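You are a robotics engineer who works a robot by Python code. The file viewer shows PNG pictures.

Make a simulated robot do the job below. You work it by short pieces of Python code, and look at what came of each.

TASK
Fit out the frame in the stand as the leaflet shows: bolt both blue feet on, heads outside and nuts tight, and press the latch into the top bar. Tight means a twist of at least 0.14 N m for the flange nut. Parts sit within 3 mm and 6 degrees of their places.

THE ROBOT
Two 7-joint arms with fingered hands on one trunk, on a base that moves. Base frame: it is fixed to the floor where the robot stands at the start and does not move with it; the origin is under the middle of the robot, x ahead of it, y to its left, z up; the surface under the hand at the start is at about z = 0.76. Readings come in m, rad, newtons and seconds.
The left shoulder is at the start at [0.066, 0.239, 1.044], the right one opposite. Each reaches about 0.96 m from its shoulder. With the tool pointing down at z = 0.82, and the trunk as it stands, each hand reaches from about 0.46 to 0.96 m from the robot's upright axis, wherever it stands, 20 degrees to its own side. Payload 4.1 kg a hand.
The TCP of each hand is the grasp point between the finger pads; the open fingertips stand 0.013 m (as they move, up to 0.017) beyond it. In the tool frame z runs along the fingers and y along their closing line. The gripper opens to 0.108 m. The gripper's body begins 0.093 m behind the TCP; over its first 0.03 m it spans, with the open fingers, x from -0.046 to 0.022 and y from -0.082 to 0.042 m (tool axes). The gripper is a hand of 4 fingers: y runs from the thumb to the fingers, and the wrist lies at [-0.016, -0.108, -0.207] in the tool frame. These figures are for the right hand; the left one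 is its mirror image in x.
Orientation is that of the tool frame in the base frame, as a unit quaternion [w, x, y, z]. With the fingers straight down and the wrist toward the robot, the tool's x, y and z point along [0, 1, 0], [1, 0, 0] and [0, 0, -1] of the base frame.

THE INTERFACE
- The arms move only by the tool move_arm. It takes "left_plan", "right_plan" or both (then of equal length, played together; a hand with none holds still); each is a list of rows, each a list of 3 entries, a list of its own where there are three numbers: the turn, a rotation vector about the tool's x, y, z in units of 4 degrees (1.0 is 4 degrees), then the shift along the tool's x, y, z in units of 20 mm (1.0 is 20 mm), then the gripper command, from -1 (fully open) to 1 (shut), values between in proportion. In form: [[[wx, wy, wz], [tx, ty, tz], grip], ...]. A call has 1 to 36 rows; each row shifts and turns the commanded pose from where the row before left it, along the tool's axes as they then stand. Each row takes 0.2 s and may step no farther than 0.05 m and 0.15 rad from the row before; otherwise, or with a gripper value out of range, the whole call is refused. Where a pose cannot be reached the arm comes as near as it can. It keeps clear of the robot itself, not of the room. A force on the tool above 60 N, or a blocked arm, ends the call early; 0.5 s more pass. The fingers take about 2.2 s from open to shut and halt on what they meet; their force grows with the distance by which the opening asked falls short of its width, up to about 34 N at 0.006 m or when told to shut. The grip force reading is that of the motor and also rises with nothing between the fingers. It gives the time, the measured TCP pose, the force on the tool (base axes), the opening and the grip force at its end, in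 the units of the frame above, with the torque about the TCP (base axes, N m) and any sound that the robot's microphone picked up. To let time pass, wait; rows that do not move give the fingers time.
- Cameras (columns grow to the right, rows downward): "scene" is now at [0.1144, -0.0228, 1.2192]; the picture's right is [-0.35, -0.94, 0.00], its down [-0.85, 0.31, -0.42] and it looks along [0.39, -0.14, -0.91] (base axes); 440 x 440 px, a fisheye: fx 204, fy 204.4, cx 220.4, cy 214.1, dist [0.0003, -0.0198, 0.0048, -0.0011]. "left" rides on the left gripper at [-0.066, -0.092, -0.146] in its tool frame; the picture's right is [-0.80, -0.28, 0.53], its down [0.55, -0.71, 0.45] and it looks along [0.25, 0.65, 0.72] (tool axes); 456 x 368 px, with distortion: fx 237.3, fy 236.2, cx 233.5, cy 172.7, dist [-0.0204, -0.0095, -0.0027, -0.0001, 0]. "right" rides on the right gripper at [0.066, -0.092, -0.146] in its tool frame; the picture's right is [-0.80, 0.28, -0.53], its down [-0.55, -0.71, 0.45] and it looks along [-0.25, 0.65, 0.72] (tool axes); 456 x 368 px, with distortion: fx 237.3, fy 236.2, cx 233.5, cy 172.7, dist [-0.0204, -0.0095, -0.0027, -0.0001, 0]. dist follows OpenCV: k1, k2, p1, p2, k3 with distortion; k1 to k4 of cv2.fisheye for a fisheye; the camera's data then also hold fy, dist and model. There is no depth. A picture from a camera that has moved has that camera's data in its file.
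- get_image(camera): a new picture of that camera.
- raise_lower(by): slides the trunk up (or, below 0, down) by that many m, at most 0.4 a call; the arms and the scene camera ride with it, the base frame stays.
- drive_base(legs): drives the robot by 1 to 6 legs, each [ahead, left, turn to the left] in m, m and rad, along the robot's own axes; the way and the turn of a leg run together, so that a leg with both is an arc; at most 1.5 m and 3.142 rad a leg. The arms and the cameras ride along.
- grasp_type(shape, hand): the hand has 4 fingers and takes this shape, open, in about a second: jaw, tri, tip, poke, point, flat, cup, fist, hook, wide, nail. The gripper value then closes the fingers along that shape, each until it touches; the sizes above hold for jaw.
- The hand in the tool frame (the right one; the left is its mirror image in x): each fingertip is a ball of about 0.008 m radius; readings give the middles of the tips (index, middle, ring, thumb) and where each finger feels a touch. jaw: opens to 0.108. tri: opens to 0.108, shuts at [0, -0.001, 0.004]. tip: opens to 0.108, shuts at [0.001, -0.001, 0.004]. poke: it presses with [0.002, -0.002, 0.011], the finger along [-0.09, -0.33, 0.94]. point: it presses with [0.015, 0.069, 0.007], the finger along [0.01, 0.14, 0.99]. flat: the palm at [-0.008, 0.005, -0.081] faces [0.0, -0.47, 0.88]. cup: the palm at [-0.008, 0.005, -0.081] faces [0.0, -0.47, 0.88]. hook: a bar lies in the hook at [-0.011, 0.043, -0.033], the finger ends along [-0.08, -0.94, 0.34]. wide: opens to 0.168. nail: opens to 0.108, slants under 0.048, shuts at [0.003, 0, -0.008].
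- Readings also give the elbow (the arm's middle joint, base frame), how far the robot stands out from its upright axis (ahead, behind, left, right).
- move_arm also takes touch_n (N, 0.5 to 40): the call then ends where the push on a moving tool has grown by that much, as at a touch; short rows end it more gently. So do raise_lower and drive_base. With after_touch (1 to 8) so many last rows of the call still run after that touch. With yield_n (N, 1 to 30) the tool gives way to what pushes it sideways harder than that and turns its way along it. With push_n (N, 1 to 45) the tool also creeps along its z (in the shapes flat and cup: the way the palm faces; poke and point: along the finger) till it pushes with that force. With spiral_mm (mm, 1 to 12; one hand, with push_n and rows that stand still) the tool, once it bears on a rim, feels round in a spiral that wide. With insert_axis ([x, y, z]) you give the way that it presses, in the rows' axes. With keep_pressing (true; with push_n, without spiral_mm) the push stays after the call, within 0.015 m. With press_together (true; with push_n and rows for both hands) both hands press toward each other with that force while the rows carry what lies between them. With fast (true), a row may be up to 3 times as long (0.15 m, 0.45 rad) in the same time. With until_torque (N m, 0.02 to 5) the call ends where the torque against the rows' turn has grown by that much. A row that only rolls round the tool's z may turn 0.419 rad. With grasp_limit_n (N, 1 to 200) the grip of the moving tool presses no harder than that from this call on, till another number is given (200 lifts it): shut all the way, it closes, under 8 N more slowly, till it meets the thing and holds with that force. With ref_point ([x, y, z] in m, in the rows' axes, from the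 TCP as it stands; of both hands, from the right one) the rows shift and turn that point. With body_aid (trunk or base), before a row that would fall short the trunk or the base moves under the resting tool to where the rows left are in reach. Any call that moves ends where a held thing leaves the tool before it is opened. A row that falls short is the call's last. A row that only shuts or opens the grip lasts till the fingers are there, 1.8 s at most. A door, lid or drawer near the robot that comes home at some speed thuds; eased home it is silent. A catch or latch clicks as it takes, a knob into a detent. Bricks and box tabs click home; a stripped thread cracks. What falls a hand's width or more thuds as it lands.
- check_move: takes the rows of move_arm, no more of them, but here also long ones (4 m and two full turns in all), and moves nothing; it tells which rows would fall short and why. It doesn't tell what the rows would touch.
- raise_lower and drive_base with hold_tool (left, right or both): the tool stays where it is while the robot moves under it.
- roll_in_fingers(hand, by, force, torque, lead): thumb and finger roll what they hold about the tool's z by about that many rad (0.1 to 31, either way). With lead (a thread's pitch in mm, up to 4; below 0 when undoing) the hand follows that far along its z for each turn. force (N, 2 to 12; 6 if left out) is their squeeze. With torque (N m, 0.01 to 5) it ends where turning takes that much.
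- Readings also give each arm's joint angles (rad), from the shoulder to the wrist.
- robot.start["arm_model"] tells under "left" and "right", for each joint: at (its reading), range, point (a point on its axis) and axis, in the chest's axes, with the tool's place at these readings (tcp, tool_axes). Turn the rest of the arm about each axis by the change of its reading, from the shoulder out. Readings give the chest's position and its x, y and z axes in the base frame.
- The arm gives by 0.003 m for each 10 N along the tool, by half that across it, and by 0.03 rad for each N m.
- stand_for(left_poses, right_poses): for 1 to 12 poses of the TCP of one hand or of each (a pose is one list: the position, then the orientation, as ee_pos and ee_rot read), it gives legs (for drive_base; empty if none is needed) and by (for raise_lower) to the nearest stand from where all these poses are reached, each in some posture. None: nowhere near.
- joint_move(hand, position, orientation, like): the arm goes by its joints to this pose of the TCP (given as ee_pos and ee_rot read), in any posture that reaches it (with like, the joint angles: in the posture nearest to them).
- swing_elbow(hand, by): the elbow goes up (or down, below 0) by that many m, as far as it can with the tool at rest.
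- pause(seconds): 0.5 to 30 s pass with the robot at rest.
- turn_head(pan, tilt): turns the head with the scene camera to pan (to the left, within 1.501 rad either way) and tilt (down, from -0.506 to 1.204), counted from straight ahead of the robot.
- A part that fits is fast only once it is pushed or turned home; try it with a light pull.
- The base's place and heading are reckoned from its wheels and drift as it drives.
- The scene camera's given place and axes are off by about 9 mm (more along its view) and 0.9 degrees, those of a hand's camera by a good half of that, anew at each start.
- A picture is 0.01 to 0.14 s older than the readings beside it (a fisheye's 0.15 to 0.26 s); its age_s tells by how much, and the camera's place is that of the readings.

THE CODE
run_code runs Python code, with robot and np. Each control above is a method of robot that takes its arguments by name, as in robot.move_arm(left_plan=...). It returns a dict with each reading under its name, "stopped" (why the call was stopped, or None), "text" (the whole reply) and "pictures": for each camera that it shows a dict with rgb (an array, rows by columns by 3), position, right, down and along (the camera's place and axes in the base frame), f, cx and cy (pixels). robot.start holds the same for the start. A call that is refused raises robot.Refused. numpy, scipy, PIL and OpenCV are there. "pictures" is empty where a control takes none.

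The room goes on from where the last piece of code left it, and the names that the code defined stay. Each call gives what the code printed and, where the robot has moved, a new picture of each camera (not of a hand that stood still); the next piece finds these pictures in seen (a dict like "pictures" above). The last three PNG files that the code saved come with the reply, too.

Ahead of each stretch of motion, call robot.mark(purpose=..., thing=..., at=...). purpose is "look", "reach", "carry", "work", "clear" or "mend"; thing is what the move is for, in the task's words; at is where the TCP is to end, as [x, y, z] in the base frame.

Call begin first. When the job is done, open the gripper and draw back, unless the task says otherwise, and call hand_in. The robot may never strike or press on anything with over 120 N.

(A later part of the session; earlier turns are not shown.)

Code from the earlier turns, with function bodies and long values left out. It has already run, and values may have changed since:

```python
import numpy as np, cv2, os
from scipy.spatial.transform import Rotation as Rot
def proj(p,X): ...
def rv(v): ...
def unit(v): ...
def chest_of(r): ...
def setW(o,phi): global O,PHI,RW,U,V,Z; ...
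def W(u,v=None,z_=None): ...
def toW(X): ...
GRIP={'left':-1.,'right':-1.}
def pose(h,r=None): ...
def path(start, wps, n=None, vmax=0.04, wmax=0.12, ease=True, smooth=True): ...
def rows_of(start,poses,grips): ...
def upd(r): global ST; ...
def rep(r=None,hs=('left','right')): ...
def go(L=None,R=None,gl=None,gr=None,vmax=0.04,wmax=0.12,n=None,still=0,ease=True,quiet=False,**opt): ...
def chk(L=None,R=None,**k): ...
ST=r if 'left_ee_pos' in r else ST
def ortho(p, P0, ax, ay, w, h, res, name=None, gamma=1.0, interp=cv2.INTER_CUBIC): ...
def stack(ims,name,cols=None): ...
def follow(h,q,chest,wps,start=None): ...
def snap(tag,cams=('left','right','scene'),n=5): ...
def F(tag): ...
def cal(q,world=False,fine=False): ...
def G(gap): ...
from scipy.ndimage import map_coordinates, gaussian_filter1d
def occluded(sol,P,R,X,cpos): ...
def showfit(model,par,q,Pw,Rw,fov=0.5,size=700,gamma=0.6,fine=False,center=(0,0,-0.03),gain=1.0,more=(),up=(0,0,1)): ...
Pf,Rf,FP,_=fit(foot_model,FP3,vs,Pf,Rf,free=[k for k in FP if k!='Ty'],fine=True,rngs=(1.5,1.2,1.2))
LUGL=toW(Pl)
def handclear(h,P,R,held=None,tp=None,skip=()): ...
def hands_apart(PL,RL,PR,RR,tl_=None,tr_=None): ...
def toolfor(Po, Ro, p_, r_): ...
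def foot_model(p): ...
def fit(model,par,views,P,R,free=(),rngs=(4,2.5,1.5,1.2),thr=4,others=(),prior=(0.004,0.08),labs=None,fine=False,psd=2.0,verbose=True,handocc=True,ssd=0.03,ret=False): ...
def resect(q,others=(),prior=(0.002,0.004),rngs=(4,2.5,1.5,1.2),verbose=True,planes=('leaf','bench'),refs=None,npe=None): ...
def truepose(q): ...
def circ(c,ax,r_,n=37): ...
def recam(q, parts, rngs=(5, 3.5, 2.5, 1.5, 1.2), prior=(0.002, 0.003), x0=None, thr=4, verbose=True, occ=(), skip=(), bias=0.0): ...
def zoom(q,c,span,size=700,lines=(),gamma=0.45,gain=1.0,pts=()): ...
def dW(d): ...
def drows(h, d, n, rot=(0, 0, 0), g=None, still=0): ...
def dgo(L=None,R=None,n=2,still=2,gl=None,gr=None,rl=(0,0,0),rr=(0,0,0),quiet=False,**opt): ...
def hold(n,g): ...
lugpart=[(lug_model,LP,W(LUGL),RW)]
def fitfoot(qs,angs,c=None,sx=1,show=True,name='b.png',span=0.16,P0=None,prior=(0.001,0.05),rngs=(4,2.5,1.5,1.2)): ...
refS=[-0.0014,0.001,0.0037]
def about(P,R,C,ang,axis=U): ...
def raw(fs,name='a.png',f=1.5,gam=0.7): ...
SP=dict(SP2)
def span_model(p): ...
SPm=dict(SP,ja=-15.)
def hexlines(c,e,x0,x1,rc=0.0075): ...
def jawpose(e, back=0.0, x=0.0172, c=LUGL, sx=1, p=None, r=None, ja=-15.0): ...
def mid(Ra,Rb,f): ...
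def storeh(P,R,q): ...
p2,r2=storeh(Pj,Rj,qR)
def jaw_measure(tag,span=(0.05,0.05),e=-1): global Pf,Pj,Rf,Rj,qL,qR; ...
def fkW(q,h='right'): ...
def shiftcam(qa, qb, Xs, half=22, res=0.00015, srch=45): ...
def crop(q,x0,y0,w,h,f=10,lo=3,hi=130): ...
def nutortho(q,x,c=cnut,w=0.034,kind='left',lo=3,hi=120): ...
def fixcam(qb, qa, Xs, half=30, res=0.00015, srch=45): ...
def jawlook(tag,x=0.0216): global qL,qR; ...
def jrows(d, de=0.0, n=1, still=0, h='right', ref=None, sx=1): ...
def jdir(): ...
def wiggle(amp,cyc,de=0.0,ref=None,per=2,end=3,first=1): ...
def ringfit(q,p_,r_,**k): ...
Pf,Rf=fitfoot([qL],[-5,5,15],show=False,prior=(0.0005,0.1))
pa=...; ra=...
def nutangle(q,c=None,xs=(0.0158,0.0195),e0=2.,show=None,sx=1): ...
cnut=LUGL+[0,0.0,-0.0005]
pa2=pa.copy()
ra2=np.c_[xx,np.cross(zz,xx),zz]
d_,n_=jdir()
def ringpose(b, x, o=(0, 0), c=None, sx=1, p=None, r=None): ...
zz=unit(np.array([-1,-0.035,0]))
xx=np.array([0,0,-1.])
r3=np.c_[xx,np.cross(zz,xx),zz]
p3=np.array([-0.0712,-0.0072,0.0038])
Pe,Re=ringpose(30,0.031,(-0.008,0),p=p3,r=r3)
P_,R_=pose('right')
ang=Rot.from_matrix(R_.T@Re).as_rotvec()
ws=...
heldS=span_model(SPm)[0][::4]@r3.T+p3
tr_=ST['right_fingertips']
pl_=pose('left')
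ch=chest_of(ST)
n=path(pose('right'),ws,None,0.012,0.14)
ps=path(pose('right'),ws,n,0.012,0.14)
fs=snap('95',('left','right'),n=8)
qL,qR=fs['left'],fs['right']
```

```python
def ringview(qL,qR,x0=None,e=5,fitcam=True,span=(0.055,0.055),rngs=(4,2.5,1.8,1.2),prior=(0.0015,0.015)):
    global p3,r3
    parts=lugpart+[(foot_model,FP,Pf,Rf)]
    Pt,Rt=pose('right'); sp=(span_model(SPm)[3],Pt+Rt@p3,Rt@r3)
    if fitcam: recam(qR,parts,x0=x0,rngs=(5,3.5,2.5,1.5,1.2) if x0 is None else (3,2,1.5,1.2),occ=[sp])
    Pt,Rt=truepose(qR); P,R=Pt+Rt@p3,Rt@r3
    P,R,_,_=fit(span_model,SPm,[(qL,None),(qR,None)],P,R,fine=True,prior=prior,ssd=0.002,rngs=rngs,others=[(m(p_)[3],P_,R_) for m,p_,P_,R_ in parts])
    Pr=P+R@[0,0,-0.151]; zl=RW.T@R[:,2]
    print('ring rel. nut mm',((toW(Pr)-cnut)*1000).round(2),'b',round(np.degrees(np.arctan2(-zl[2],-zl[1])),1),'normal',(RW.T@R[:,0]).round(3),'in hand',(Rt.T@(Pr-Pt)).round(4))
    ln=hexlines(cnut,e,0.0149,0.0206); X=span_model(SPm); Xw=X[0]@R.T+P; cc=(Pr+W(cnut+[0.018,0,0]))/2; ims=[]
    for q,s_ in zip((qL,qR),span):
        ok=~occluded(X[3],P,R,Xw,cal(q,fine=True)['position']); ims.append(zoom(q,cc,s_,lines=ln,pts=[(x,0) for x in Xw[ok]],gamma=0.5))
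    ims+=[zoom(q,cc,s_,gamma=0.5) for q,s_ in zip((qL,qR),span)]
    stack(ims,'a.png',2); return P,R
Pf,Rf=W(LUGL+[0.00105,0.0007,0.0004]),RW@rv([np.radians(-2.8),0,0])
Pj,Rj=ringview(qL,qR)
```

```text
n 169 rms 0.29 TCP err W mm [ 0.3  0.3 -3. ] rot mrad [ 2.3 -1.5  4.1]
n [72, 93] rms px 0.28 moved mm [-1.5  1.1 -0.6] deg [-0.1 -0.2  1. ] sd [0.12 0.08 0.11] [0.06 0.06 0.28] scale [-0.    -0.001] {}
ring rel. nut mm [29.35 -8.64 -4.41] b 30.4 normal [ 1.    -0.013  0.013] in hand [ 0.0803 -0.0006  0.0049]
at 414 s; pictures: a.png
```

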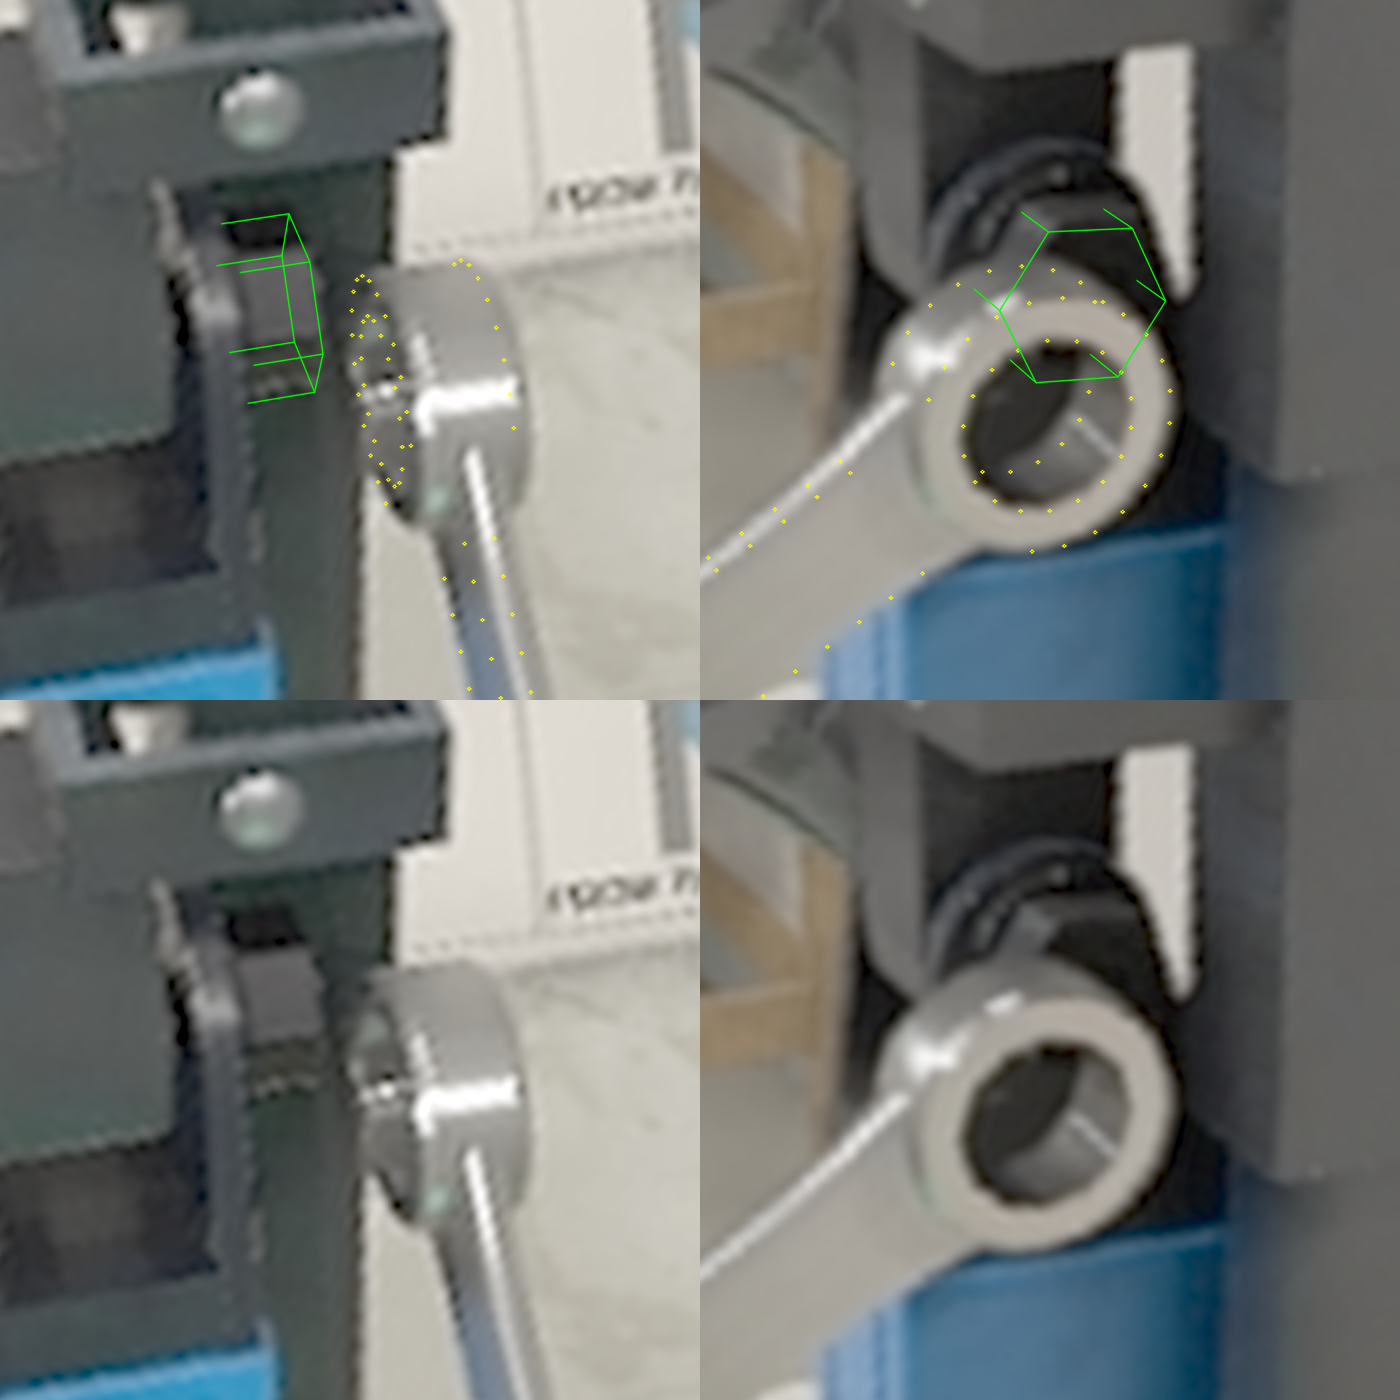

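```python
p3,r3=storeh(Pj,Rj,qR); cnut=LUGL+[0,0.0005,0.0002]; SPm['tr']=SP['tr']=4.5
robot.mark(purpose='carry',thing='spanner onto the nut',at=(pose('right')[0]+dW([-0.01,0.009,0.005])).tolist())
dgo(R=[-0.0022,0.0085,0.0048],n=4,still=3)
def ringlook(tag,**k):
    global qL,qR,Pj,Rj
    e0=qR.get('e'); fs=snap(tag,('left','right'),n=8); qL,qR=fs['left'],fs['right']; resect(qL); print('fk',(fkW(qR)[0]*1000).round(1))
    Pj,Rj=ringview(qL,qR,**k)
ringlook('96',span=(0.045,0.045))
```

```text
t 415.8 stopped: None
  right W [ 0.0111 -0.0896  0.9533] z [-1.     0.006  0.002] y [ 0.002  0.535 -0.845] F [ 0.2  0.3 -1. ] T [-0.01  0.02 -0.01] gap 0.01 gf 11.1 q [0.23, 1.023, -0.461, 2.429, 1.21, -0.805, 2.316]
  * left_mean force [-11.52, -2.46, 0.4]
  * right_mean force [0.01, 0.16, -1.02]
  * right_touch [[0.0101, 0.0064, 0.0036], [-0.0093, 0.0051, 0.0039], None, [0.0003, -0.0079, 0.0035]]
  * right joints allow a turn about the tool's z of [1.92, -6.283]
L96 pts 298 edges 246 rms 0.14 0.27 TCP err W mm [-0.6  0.5 -0.4] rot mrad [ 3.6  1.2 -1.7]
fk [ 12.3 -92.1 953.6]
n 161 rms 0.31 TCP err W mm [-0.5  0.3 -3.2] rot mrad [ 2.5 -5.3  1.5]
n [89, 92] rms px 0.28 moved mm [ 0.4  0.4 -0.9] deg [0.4 0.1 4.4] sd [0.08 0.08 0.13] [0.06 0.04 0.25] scale [-0.001 -0.002] {}
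ring rel. nut mm [27.62  0.13 -1.26] b 30.8 normal [ 0.995 -0.053  0.084] in hand [ 0.0802 -0.0007  0.0049]
at 416 s; pictures: scene, right, a.png
```

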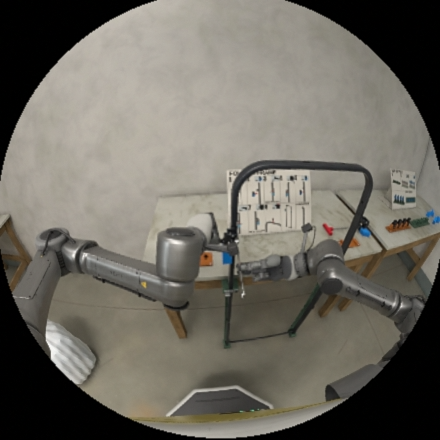

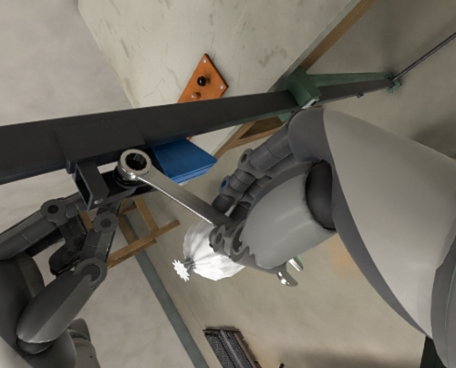

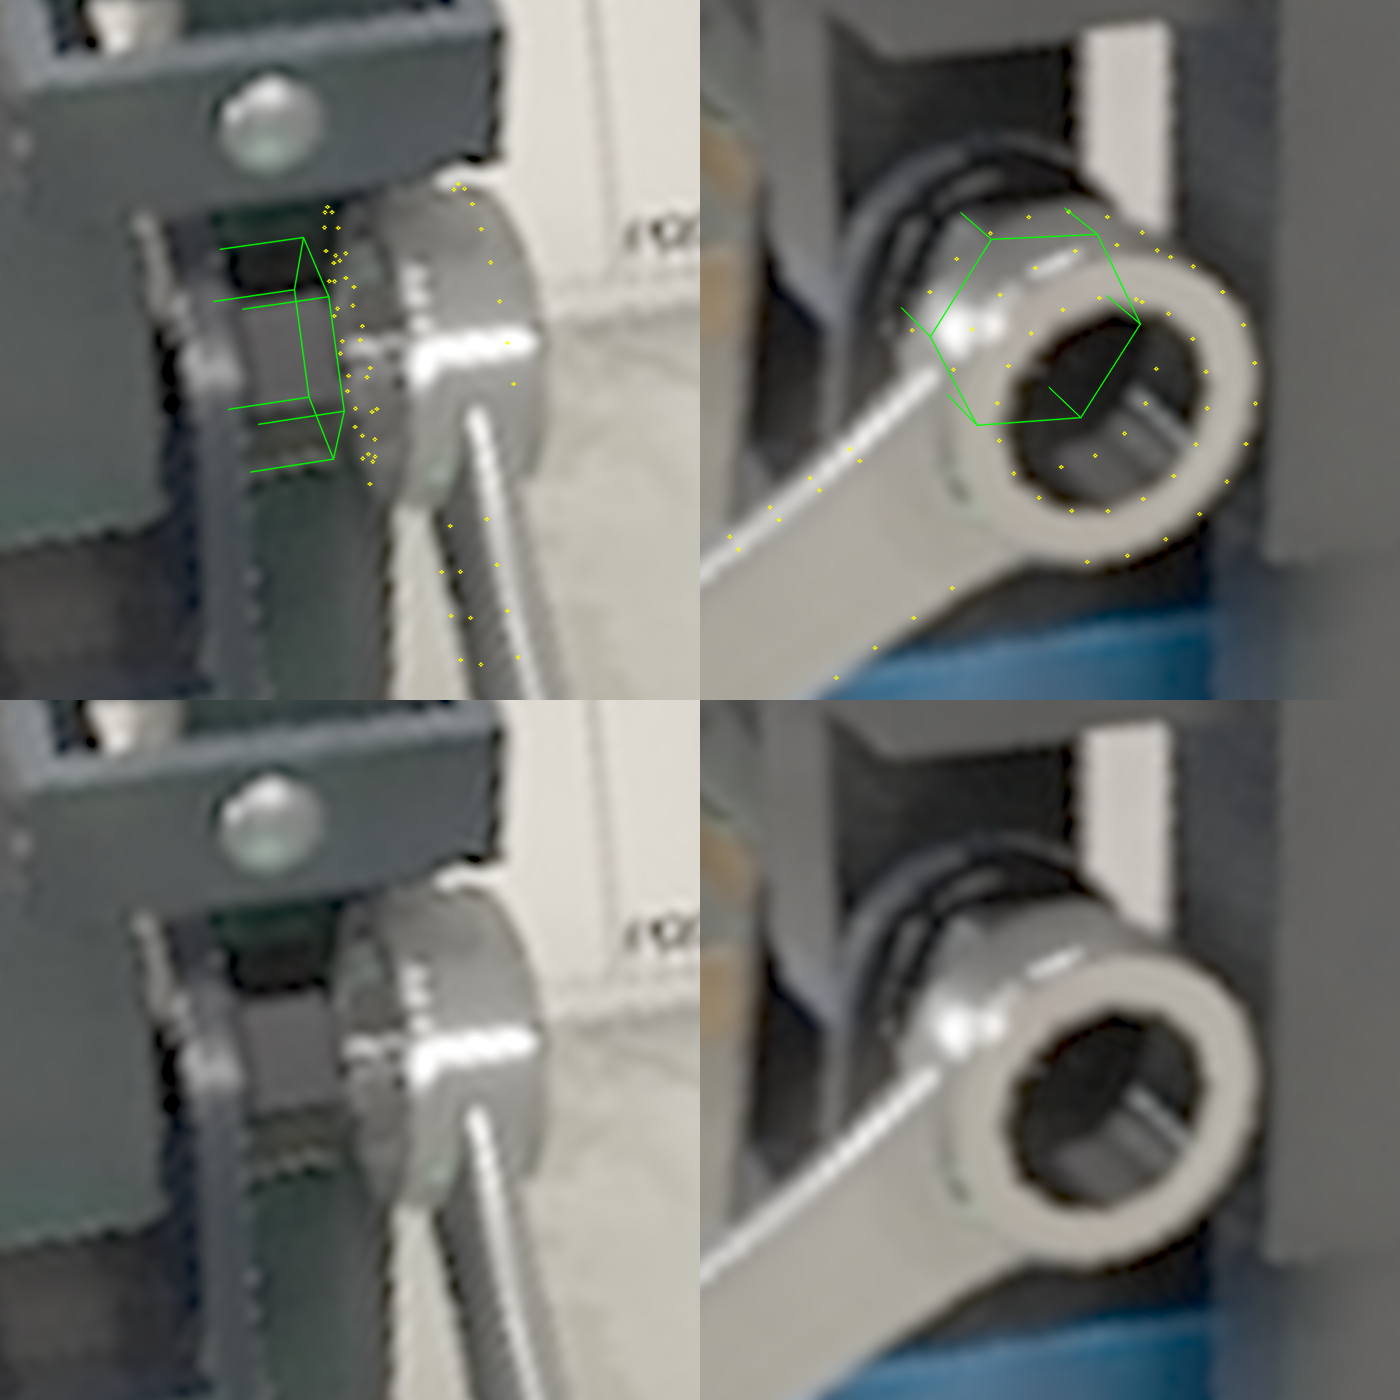

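```python
Pj,Rj=ringview(qL,qR,fitcam=False,prior=(0.0015,np.array([0.015,0.015,0.002])),span=(0.045,0.045),rngs=(2.5,1.8,1.2))
Pr=Pj+Rj@[0.0045,0,-0.151]; ims=[]
for q,P_,R_ in ((qR,Pr,Rj),):
    im=ortho(cal(q,fine=True),P_,-R_[:,2],np.cross(R_[:,0],-R_[:,2]),0.028,0.028,0.00004,interp=cv2.INTER_LANCZOS4,gamma=0.8); ims.append(im)
    a=np.radians(np.arange(0,360,2.)); rs=np.arange(5.5,9,0.05)/1000; rad=[]
    for t in a:
        uv=proj(cal(q,fine=True),P_+rs[:,None]*(np.cos(t)*-R_[:,2]+np.sin(t)*np.cross(R_[:,0],-R_[:,2]))); g=map_coordinates(q['rgb'].mean(2),[uv[:,1],uv[:,0]],order=3); rad.append(rs[np.argmax(np.gradient(g))])
    rad=np.array(rad)*1000; B=np.c_[np.ones(len(a)),np.cos(a),np.sin(a),np.cos(2*a),np.sin(2*a),np.cos(12*a),np.sin(12*a),np.cos(6*a),np.sin(6*a)]; c=np.linalg.lstsq(B,rad,rcond=None)[0]; print(c.round(3),'phase of the points from the handle axis',np.degrees(np.arctan2(c[6],c[5]))/12)
stack(ims,'b.png')
```

```text
n [71, 95] rms px 0.28 moved mm [-0.4  0.5 -1.2] deg [ 0.7 -0.4  0. ] sd [0.12 0.08 0.14] [0.06 0.06 0.11] scale [-0.    -0.002] {}
ring rel. nut mm [28.43 -0.09 -1.01] b 31.1 normal [ 1.    -0.022  0.013] in hand [ 0.0802 -0.0011  0.0041]
[ 6.951 -0.028  0.158  0.143  0.058  0.088  0.027  0.01  -0.   ] phase of the points from the handle axis 1.4182278584434174
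at 416 s; pictures: a.png, b.png
```

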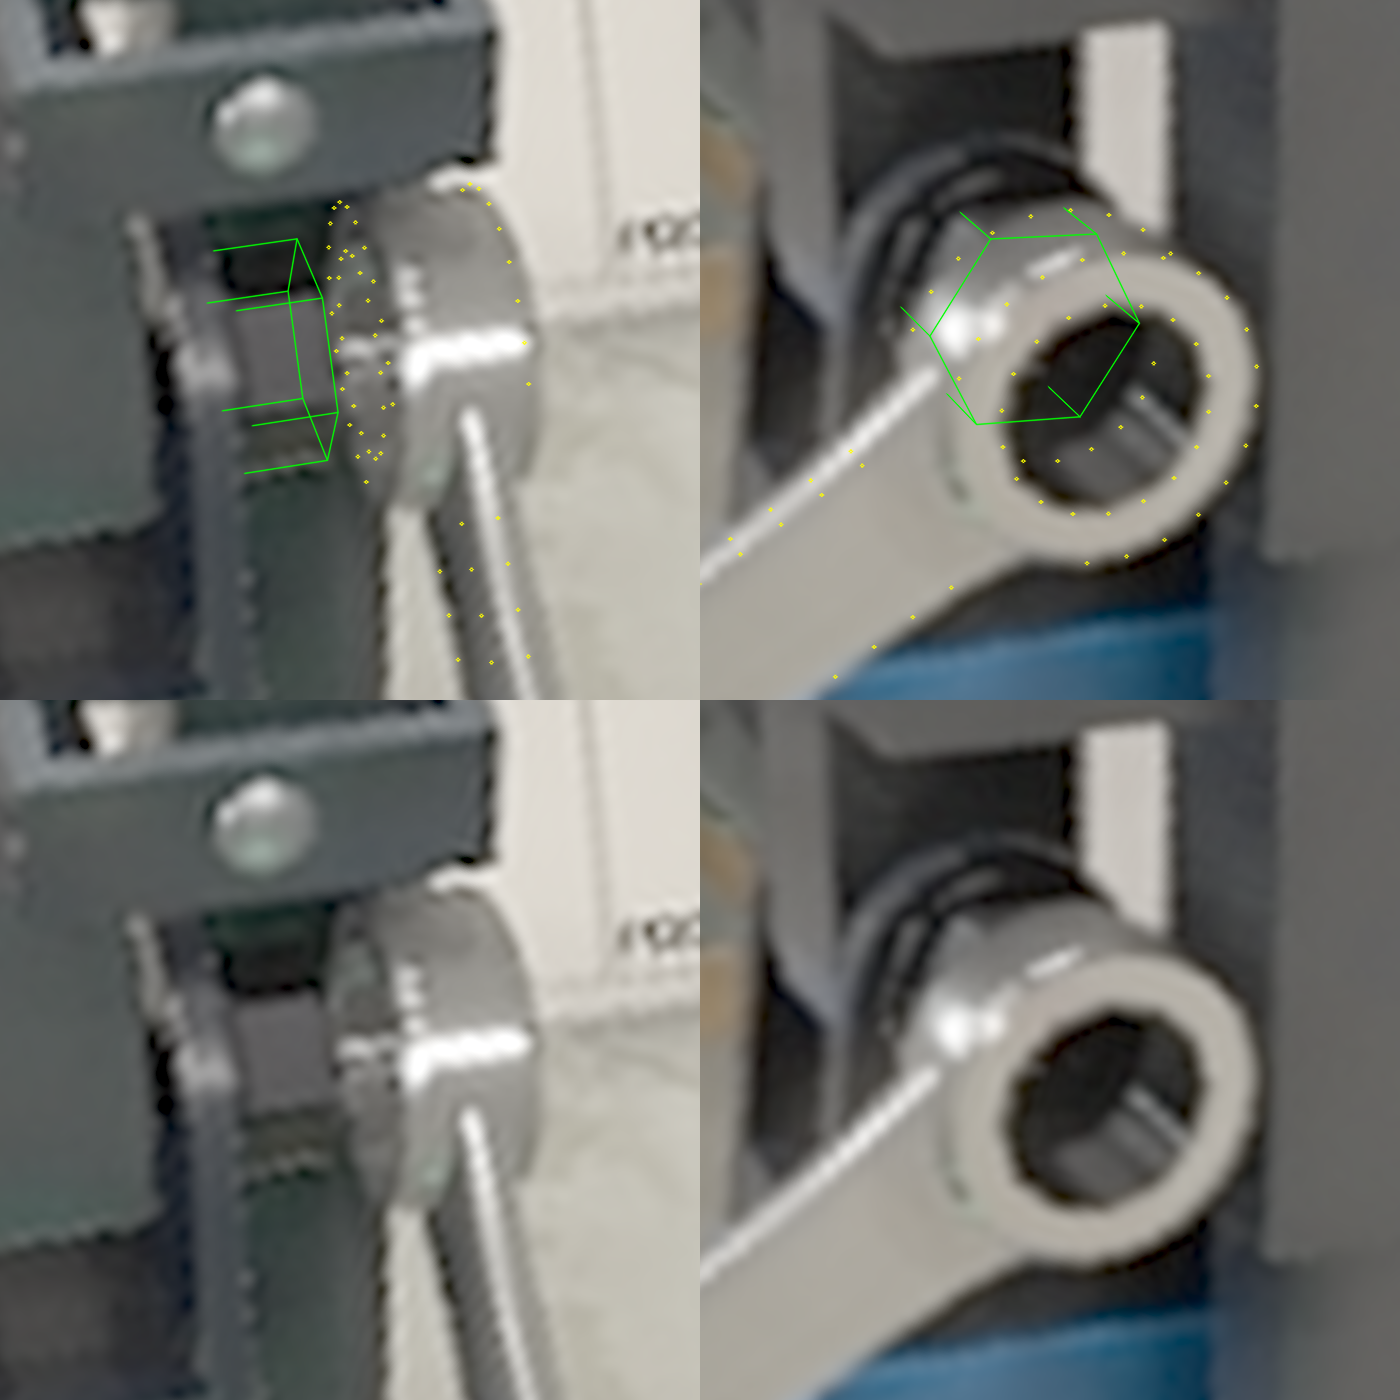

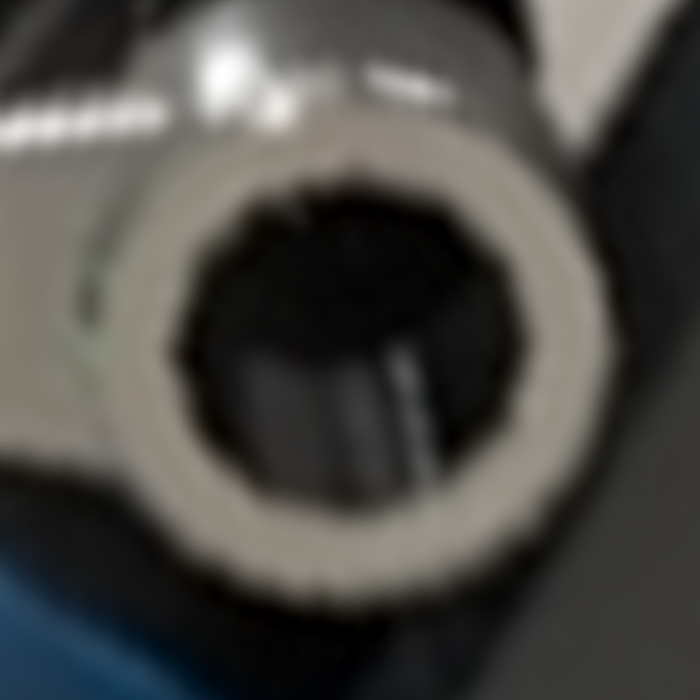

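```python
p3,r3=storeh(Pj,Rj,qR); refR=p3+r3@[0,0,-0.151]
robot.mark(purpose='work',thing='spanner onto the nut',at=(pose('right')[0]+dW([-0.008,-0.003,0.008])).tolist())
rows=jrows([-0.002,0.0001,0.001],6,3,still=1,ref=refR)
r=upd(robot.move_arm(right_plan=rows+[[[0,0,0],[0,0,0.0012/0.02],1.0]]*3+hold(3,1.0))); rep(hs=('right',))
ringlook('97',prior=(0.0015,np.array([0.015,0.015,0.002])),span=(0.045,0.045))
```

```text
t 418.3 stopped: None
  right W [ 0.0053 -0.0928  0.9638] z [-1.    -0.    -0.006] y [ 0.005  0.445 -0.895] F [ 0.8 -0.  -0.8] T [ 0.01  0.01 -0.04] gap 0.01 gf 10.6 q [0.29, 1.038, -0.463, 2.443, 1.283, -0.869, 2.409]
  * left_mean force [-11.4, -1.92, 0.15]
  * right_mean force [0.35, -0.12, -1.05]
  * right_touch [[0.0098, 0.0054, 0.0043], [-0.0086, 0.0054, 0.0032], None, [0.0004, -0.0089, 0.0027]]
  * right joints allow a turn about the tool's z of [1.92, -6.283]
L97 pts 310 edges 246 rms 0.14 0.26 TCP err W mm [-0.6  0.5 -0.3] rot mrad [ 3.5  1.2 -1.6]
fk [  4.8 -96.1 964. ]
n 154 rms 0.29 TCP err W mm [-1.9 -1.  -4.7] rot mrad [ 4.7 -4.3 -0.2]
n [60, 87] rms px 0.28 moved mm [ 0.  -0.3  1.4] deg [-1.5  0.2  0.1] sd [0.12 0.1  0.15] [0.07 0.06 0.11] scale [-0.     0.003] {}
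ring rel. nut mm [20.25  0.85 -1.3 ] b 23.7 normal [ 1.    -0.013  0.024] in hand [0.0804 0.0016 0.0046]
at 418 s; pictures: scene, right, a.png
```

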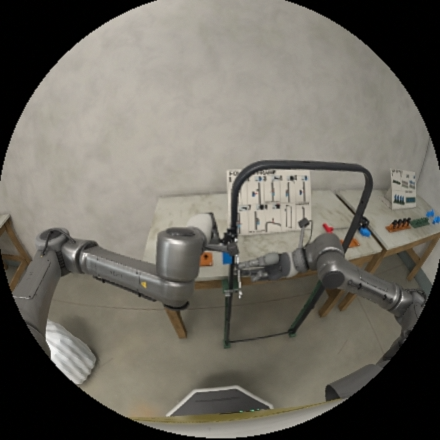

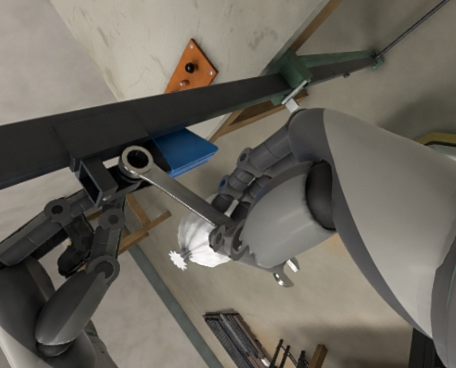

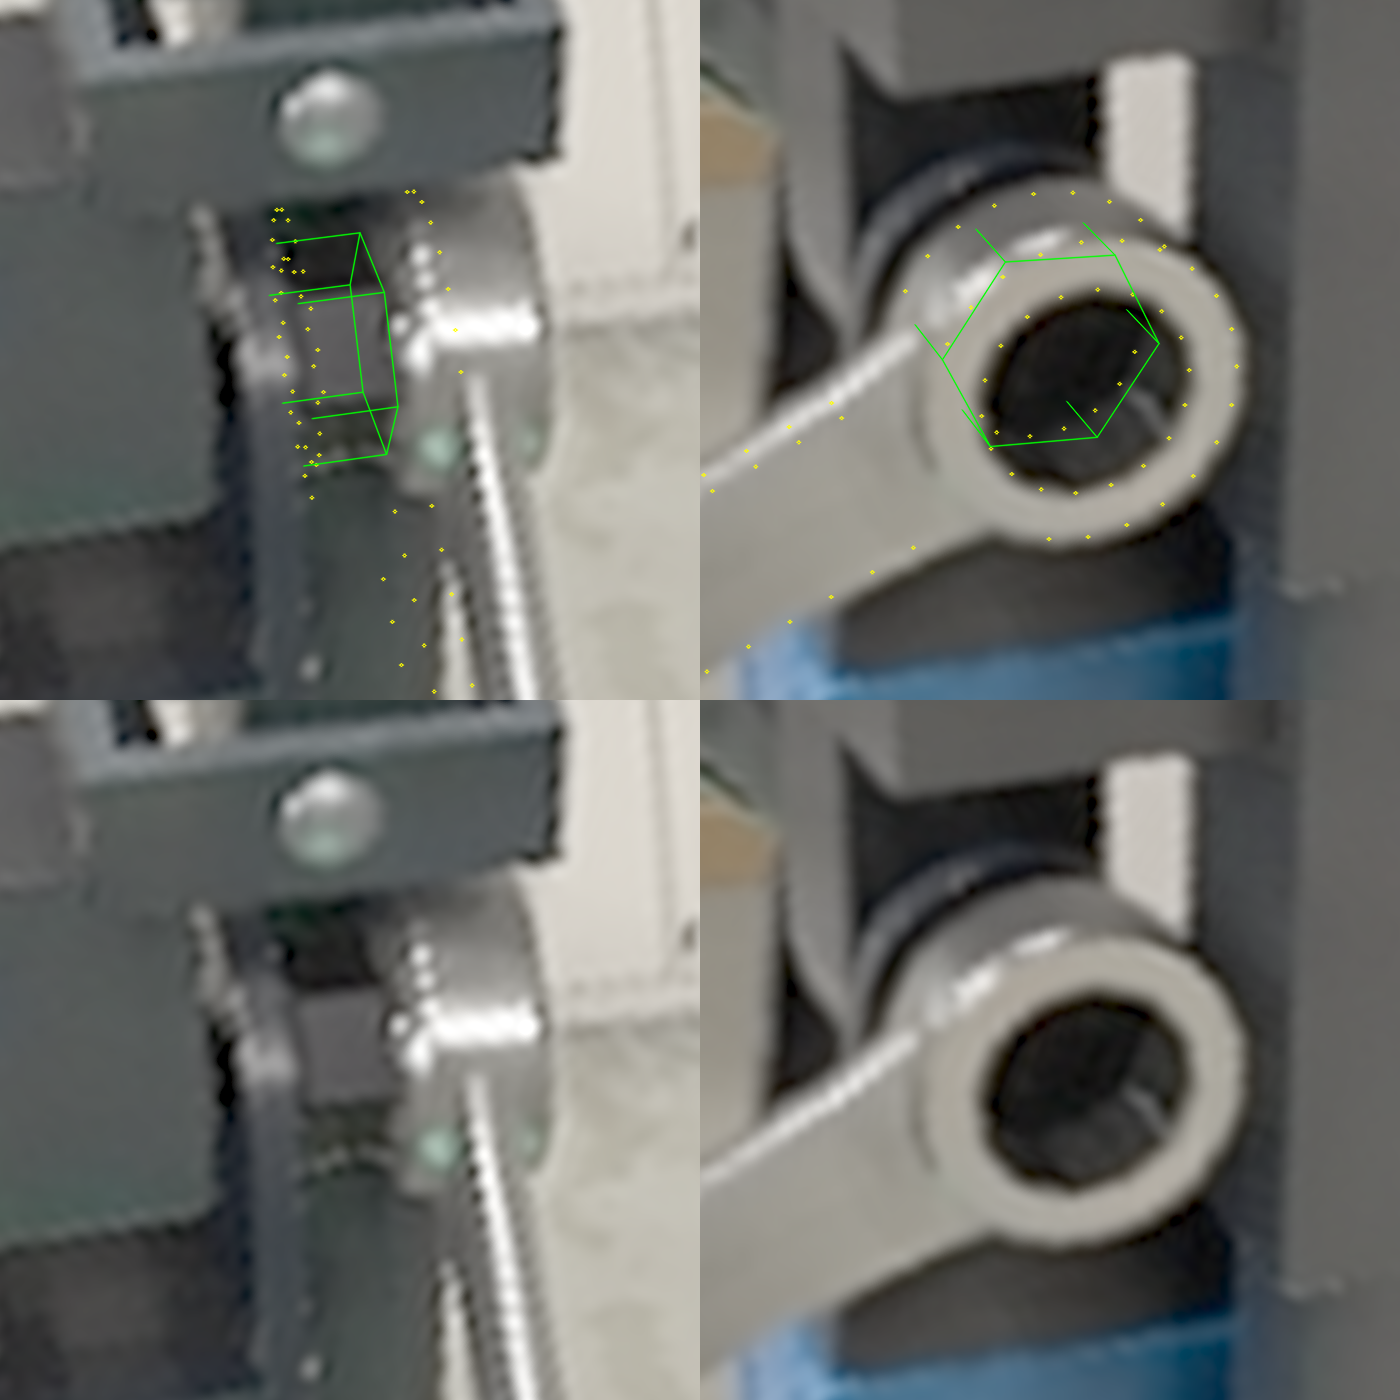

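```python
def ringfit2(qL,qR,xs=(0.019,0.021,0.023,0.025,0.027),e=5,span=(0.04,0.04)):
    parts=lugpart+[(foot_model,FP,Pf,Rf)]; oth=[(m(p_)[3],P_,R_) for m,p_,P_,R_ in parts]
    Pt,Rt=truepose(qR); P,R=Pt+Rt@p3,Rt@r3
    P,R,_,_=fit(span_model,SPm,[(qR,None)],P,R,fine=True,prior=(0.0007,np.array([0.03,0.03,0.002])),ssd=0.002,rngs=(5,3.5,2.5,1.8,1.2),verbose=False)
    cpos=cal(qR,fine=True)['position']; Pr=P+R@[0,0,-0.151]; G_=P+R@[0,0,-0.071]; res_=[]
    for x in xs:
        t=(toW(W(cnut+[x,0,0]))[0]-toW(cpos)[0])/(toW(Pr)[0]-toW(cpos)[0]); Pn=cpos+t*(Pr-cpos)
        z0=unit(G_-Pr); z1=unit(G_-Pn); B=rv(np.cross(z0,z1)); R1=B@R; P1=Pn+R1@[0,0,0.151]
        P1,R1,_,ob=fit(span_model,SPm,[(qL,None),(qR,None)],P1,R1,fine=True,prior=(0.002,np.array([0.015,0.015,0.002])),ssd=0.002,rngs=(2,1.5,1.2),others=oth,verbose=False)
        res_.append((float(np.sum(ob[0][3])),P1,R1))
    print([(round(s),((toW(P+R@[0,0,-0.151])-cnut)*1000).round(1).tolist()) for s,P,R in res_])
    _,P,R=max(res_,key=lambda x:x[0]); Pr=P+R@[0,0,-0.151]; zl=RW.T@R[:,2]
    print('ring rel. nut mm',((toW(Pr)-cnut)*1000).round(2),'b',round(np.degrees(np.arctan2(-zl[2],-zl[1])),1),'normal',(RW.T@R[:,0]).round(3))
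    ln=hexlines(cnut,e,0.0149,0.0206); X=span_model(SPm); Xw=X[0]@R.T+P; cc=W(cnut+[0.021,0,0]); ims=[]
    for q,s_ in zip((qL,qR),span):
        ok=~occluded(X[3],P,R,Xw,cal(q,fine=True)['position']); ims.append(zoom(q,cc,s_,lines=ln,pts=[(x,0) for x in Xw[ok]],gamma=0.5))
    ims+=[zoom(q,cc,s_,gamma=0.5) for q,s_ in zip((qL,qR),span)]
    stack(ims,'a.png',2); return P,R
Pj,Rj=ringfit2(qL,qR)
```

```text
[(43, [19.0, 1.3, -2.0]), (50, [20.4, 0.6, -1.3]), (43, [23.9, -0.5, 0.7]), (61, [25.0, -0.8, 1.3]), (62, [26.7, -1.4, 2.3])]
ring rel. nut mm [26.73 -1.43  2.26] b 26.1 normal [ 0.998 -0.068 -0.006]
at 418 s; pictures: a.png
```

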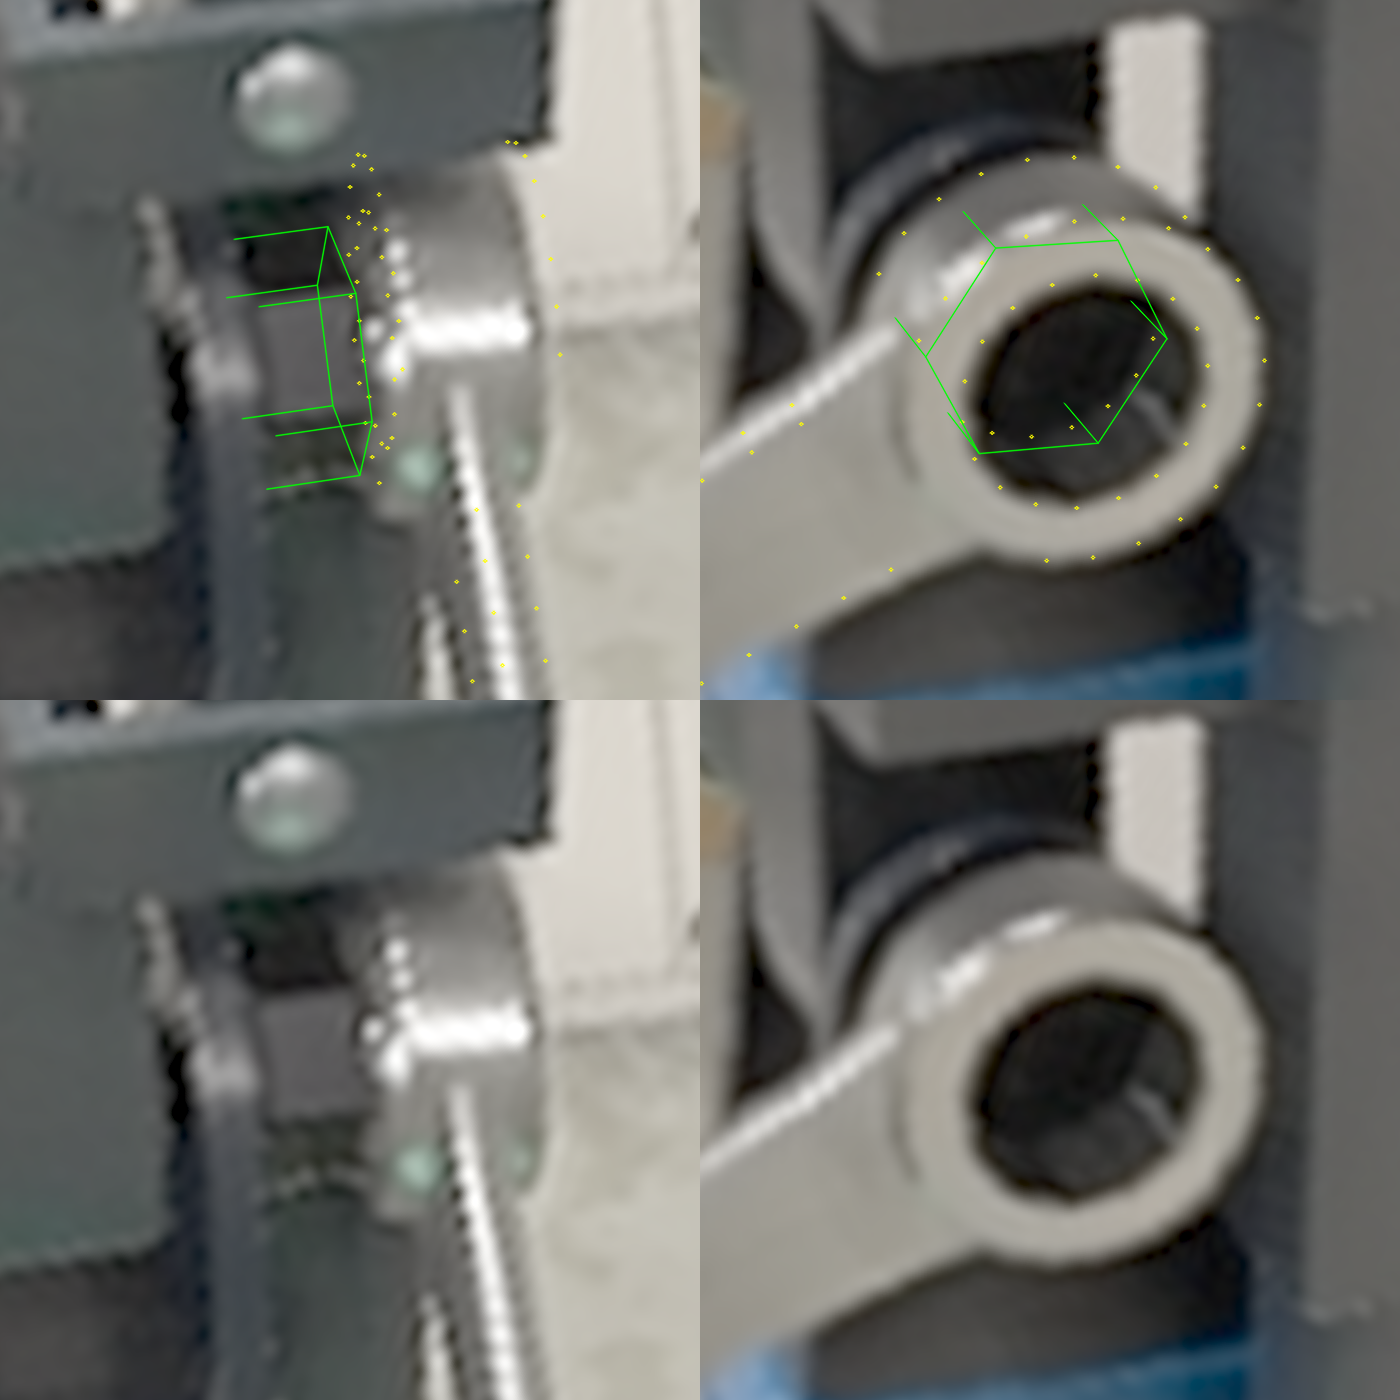

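```python
def jseq(offs,des,ref,h='right'):
    P,R=pose(h); C=P+R@ref; ps=[]
    for o,de in zip(offs,des):
        P_,R_=about(P,R,C,-np.radians(de)); ps.append((P_+dW(o),R_))
    return rows_of((P,R),ps,[1.0]*len(ps))
c0=np.array([-0.0015,0.0008,-0.0017]); offs=[c0*0.5,c0,c0]; des=[0,0.5,1]
for k in range(12):
    a=k*np.pi/3; rad=0.0005+0.0004*min(k,11-k)/5
    offs.append(c0+rad*np.array([0,np.cos(a),np.sin(a)])); des.append(1+2.5*np.sin(k*np.pi/6))
offs.append(c0); des.append(1)
r=upd(robot.move_arm(right_plan=jseq(offs,des,refR)+hold(3,1.0))); rep(hs=('right',))
def ringlook(tag):
    global qL,qR,Pj,Rj
    fs=snap(tag,('left','right'),n=8); qL,qR=fs['left'],fs['right']; resect(qL,verbose=False); print('fk',(fkW(qR)[0]*1000).round(1))
    Pt,Rt=pose('right'); sp=(span_model(SPm)[3],Pt+Rt@p3,Rt@r3)
    recam(qR,lugpart+[(foot_model,FP,Pf,Rf)],x0=F('R96')['e'],occ=[sp]); Pj,Rj=ringfit2(qL,qR)
ringlook('98')
```

```text
t 422.6 stopped: None
  right W [ 0.0025 -0.0924  0.9616] z [-1.     0.001 -0.   ] y [ 0.     0.427 -0.904] F [-0.9  0.  -1.5] T [0.03 0.01 0.02] gap 0.0085 gf 10.8 q [0.297, 1.033, -0.468, 2.44, 1.293, -0.876, 2.419]
  * left_mean force [-11.47, -2.14, -0.04]
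  * right_mean force [0.02, -0.01, -0.73]
  * right_touch [[0.009, 0.0054, 0.004], [-0.0093, 0.0054, 0.0039], None, [0.0001, -0.0079, 0.003]]
  * right joints allow a turn about the tool's z of [1.92, -6.283]
fk [  2.3 -96.6 963. ]
n 161 rms 0.32 TCP err W mm [-0.9 -0.7 -3.2] rot mrad [15.5 -5.8  0.2]
[(47, [18.8, 0.9, -1.3]), (67, [20.4, 0.4, -0.5]), (55, [22.8, -0.4, 0.7]), (56, [24.4, -1.0, 1.5]), (37, [26.8, -1.9, 2.6])]
ring rel. nut mm [20.44  0.39 -0.47] b 24.9 normal [ 1.    -0.029  0.011]
at 423 s; pictures: scene, a.png
```

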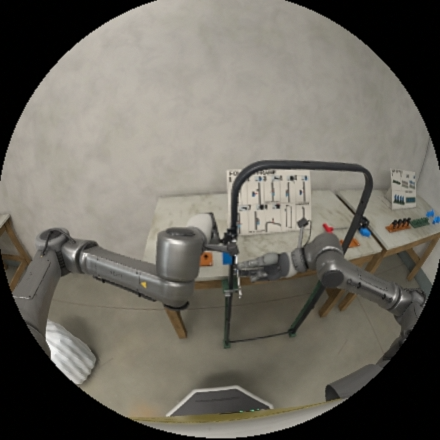

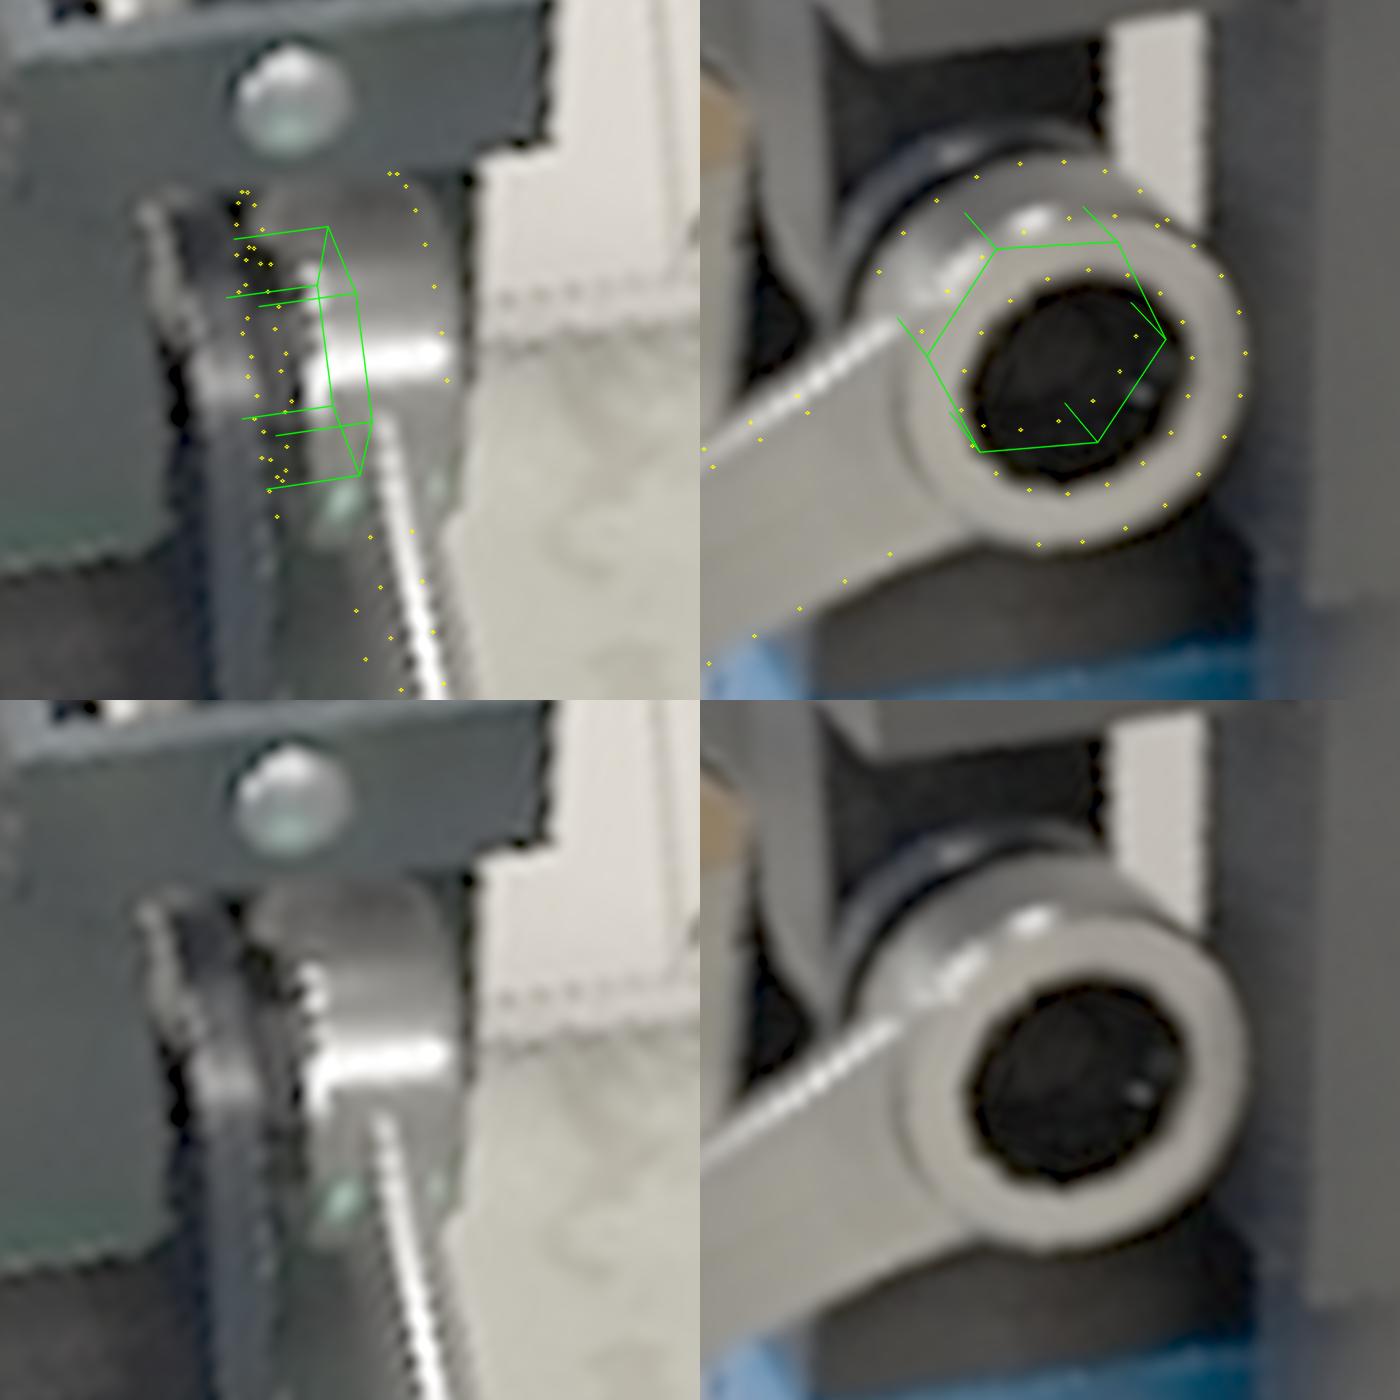

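```python
robot.mark(purpose='mend',thing='bolt head',at=(pose('left')[0]).tolist())
g=G(0.025)
rows=drows('left',[-0.0065,0,0],2,g=1.0)+hold(1,g)+drows('left',[0.0035,0,0],1,g=g,still=2)
r=upd(robot.move_arm(left_plan=rows)); GRIP['left']=g; rep()
fs=snap('99',('left',),n=8); qL=fs['left']; resect(qL)
Pt,Rt=truepose(qL); print('pinch rel lug',((toW(Pt+Rt@refS)-LUGL)*1000).round(1), ST['left_fingertips'])
Pf,Rf=fitfoot([qL],[-5,-1],show=False,prior=(0.0007,0.1),P0=Pf)
stack([zoom(qL,W(LUGL),0.08,gamma=0.55,pts=[(Pt+Rt@refS,0)],lines=[circ(W(LUGL+[x,0,0]),U,0.0065) for x in(-0.0187,-0.0112)]),showfit(foot_model,FP,qL,Pf,Rf,fov=0.6,fine=True,center=(0,0,-0.02))],'a.png')
```

```text
t 425.1 stopped: None
  left W [-0.0459 -0.0236  0.9976] z [ 0.309  0.34  -0.888] y [-0.     0.934  0.358] F [ 0.1 -0.7  0.3] T [-0.   -0.01  0.01] gap 0.0228 gf 0.1 q [1.229, 0.621, -1.386, 2.314, 0.211, -1.606, 1.941]
  right W [ 0.003  -0.0932  0.9618] z [-1.     0.004  0.001] y [ 0.     0.428 -0.904] F [-0.4 -0.6 -0.2] T [ 0.03 -0.01 -0.01] gap 0.0082 gf 11.0 q [0.297, 1.033, -0.468, 2.44, 1.293, -0.876, 2.419]
  * left_mean force [-0.01, 0.4, -0.12]
  * right_mean force [0.03, -0.39, -0.95]
  * right_touch [[0.0085, 0.0048, 0.0043], [-0.009, 0.0052, 0.0043], None, [0.0003, -0.0083, 0.003]]
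  * left joints allow a turn about the tool's z of [4.712, -1.047]
L99 pts 322 edges 227 rms 0.12 0.29 TCP err W mm [-0.6  0.1  0.3] rot mrad [1.1 1.3 0.3]
pinch rel lug [-22.3   1.2   0.5] [[0.0003, 0.0191, 0.0055], [0.0091, -0.004, -0.0508], [0.0263, -0.009, -0.0602], [0.0007, -0.0206, 0.0022]]
-5 score 147.8 rel to lug mm [ 0.93 -0.15 -0.37] rot deg [-3.62 -1.4  -0.45]
-1 score 149.7 rel to lug mm [ 0.94 -0.17 -0.39] rot deg [-3.42 -1.41 -0.48]
at 425 s; pictures: scene, left, a.png
```

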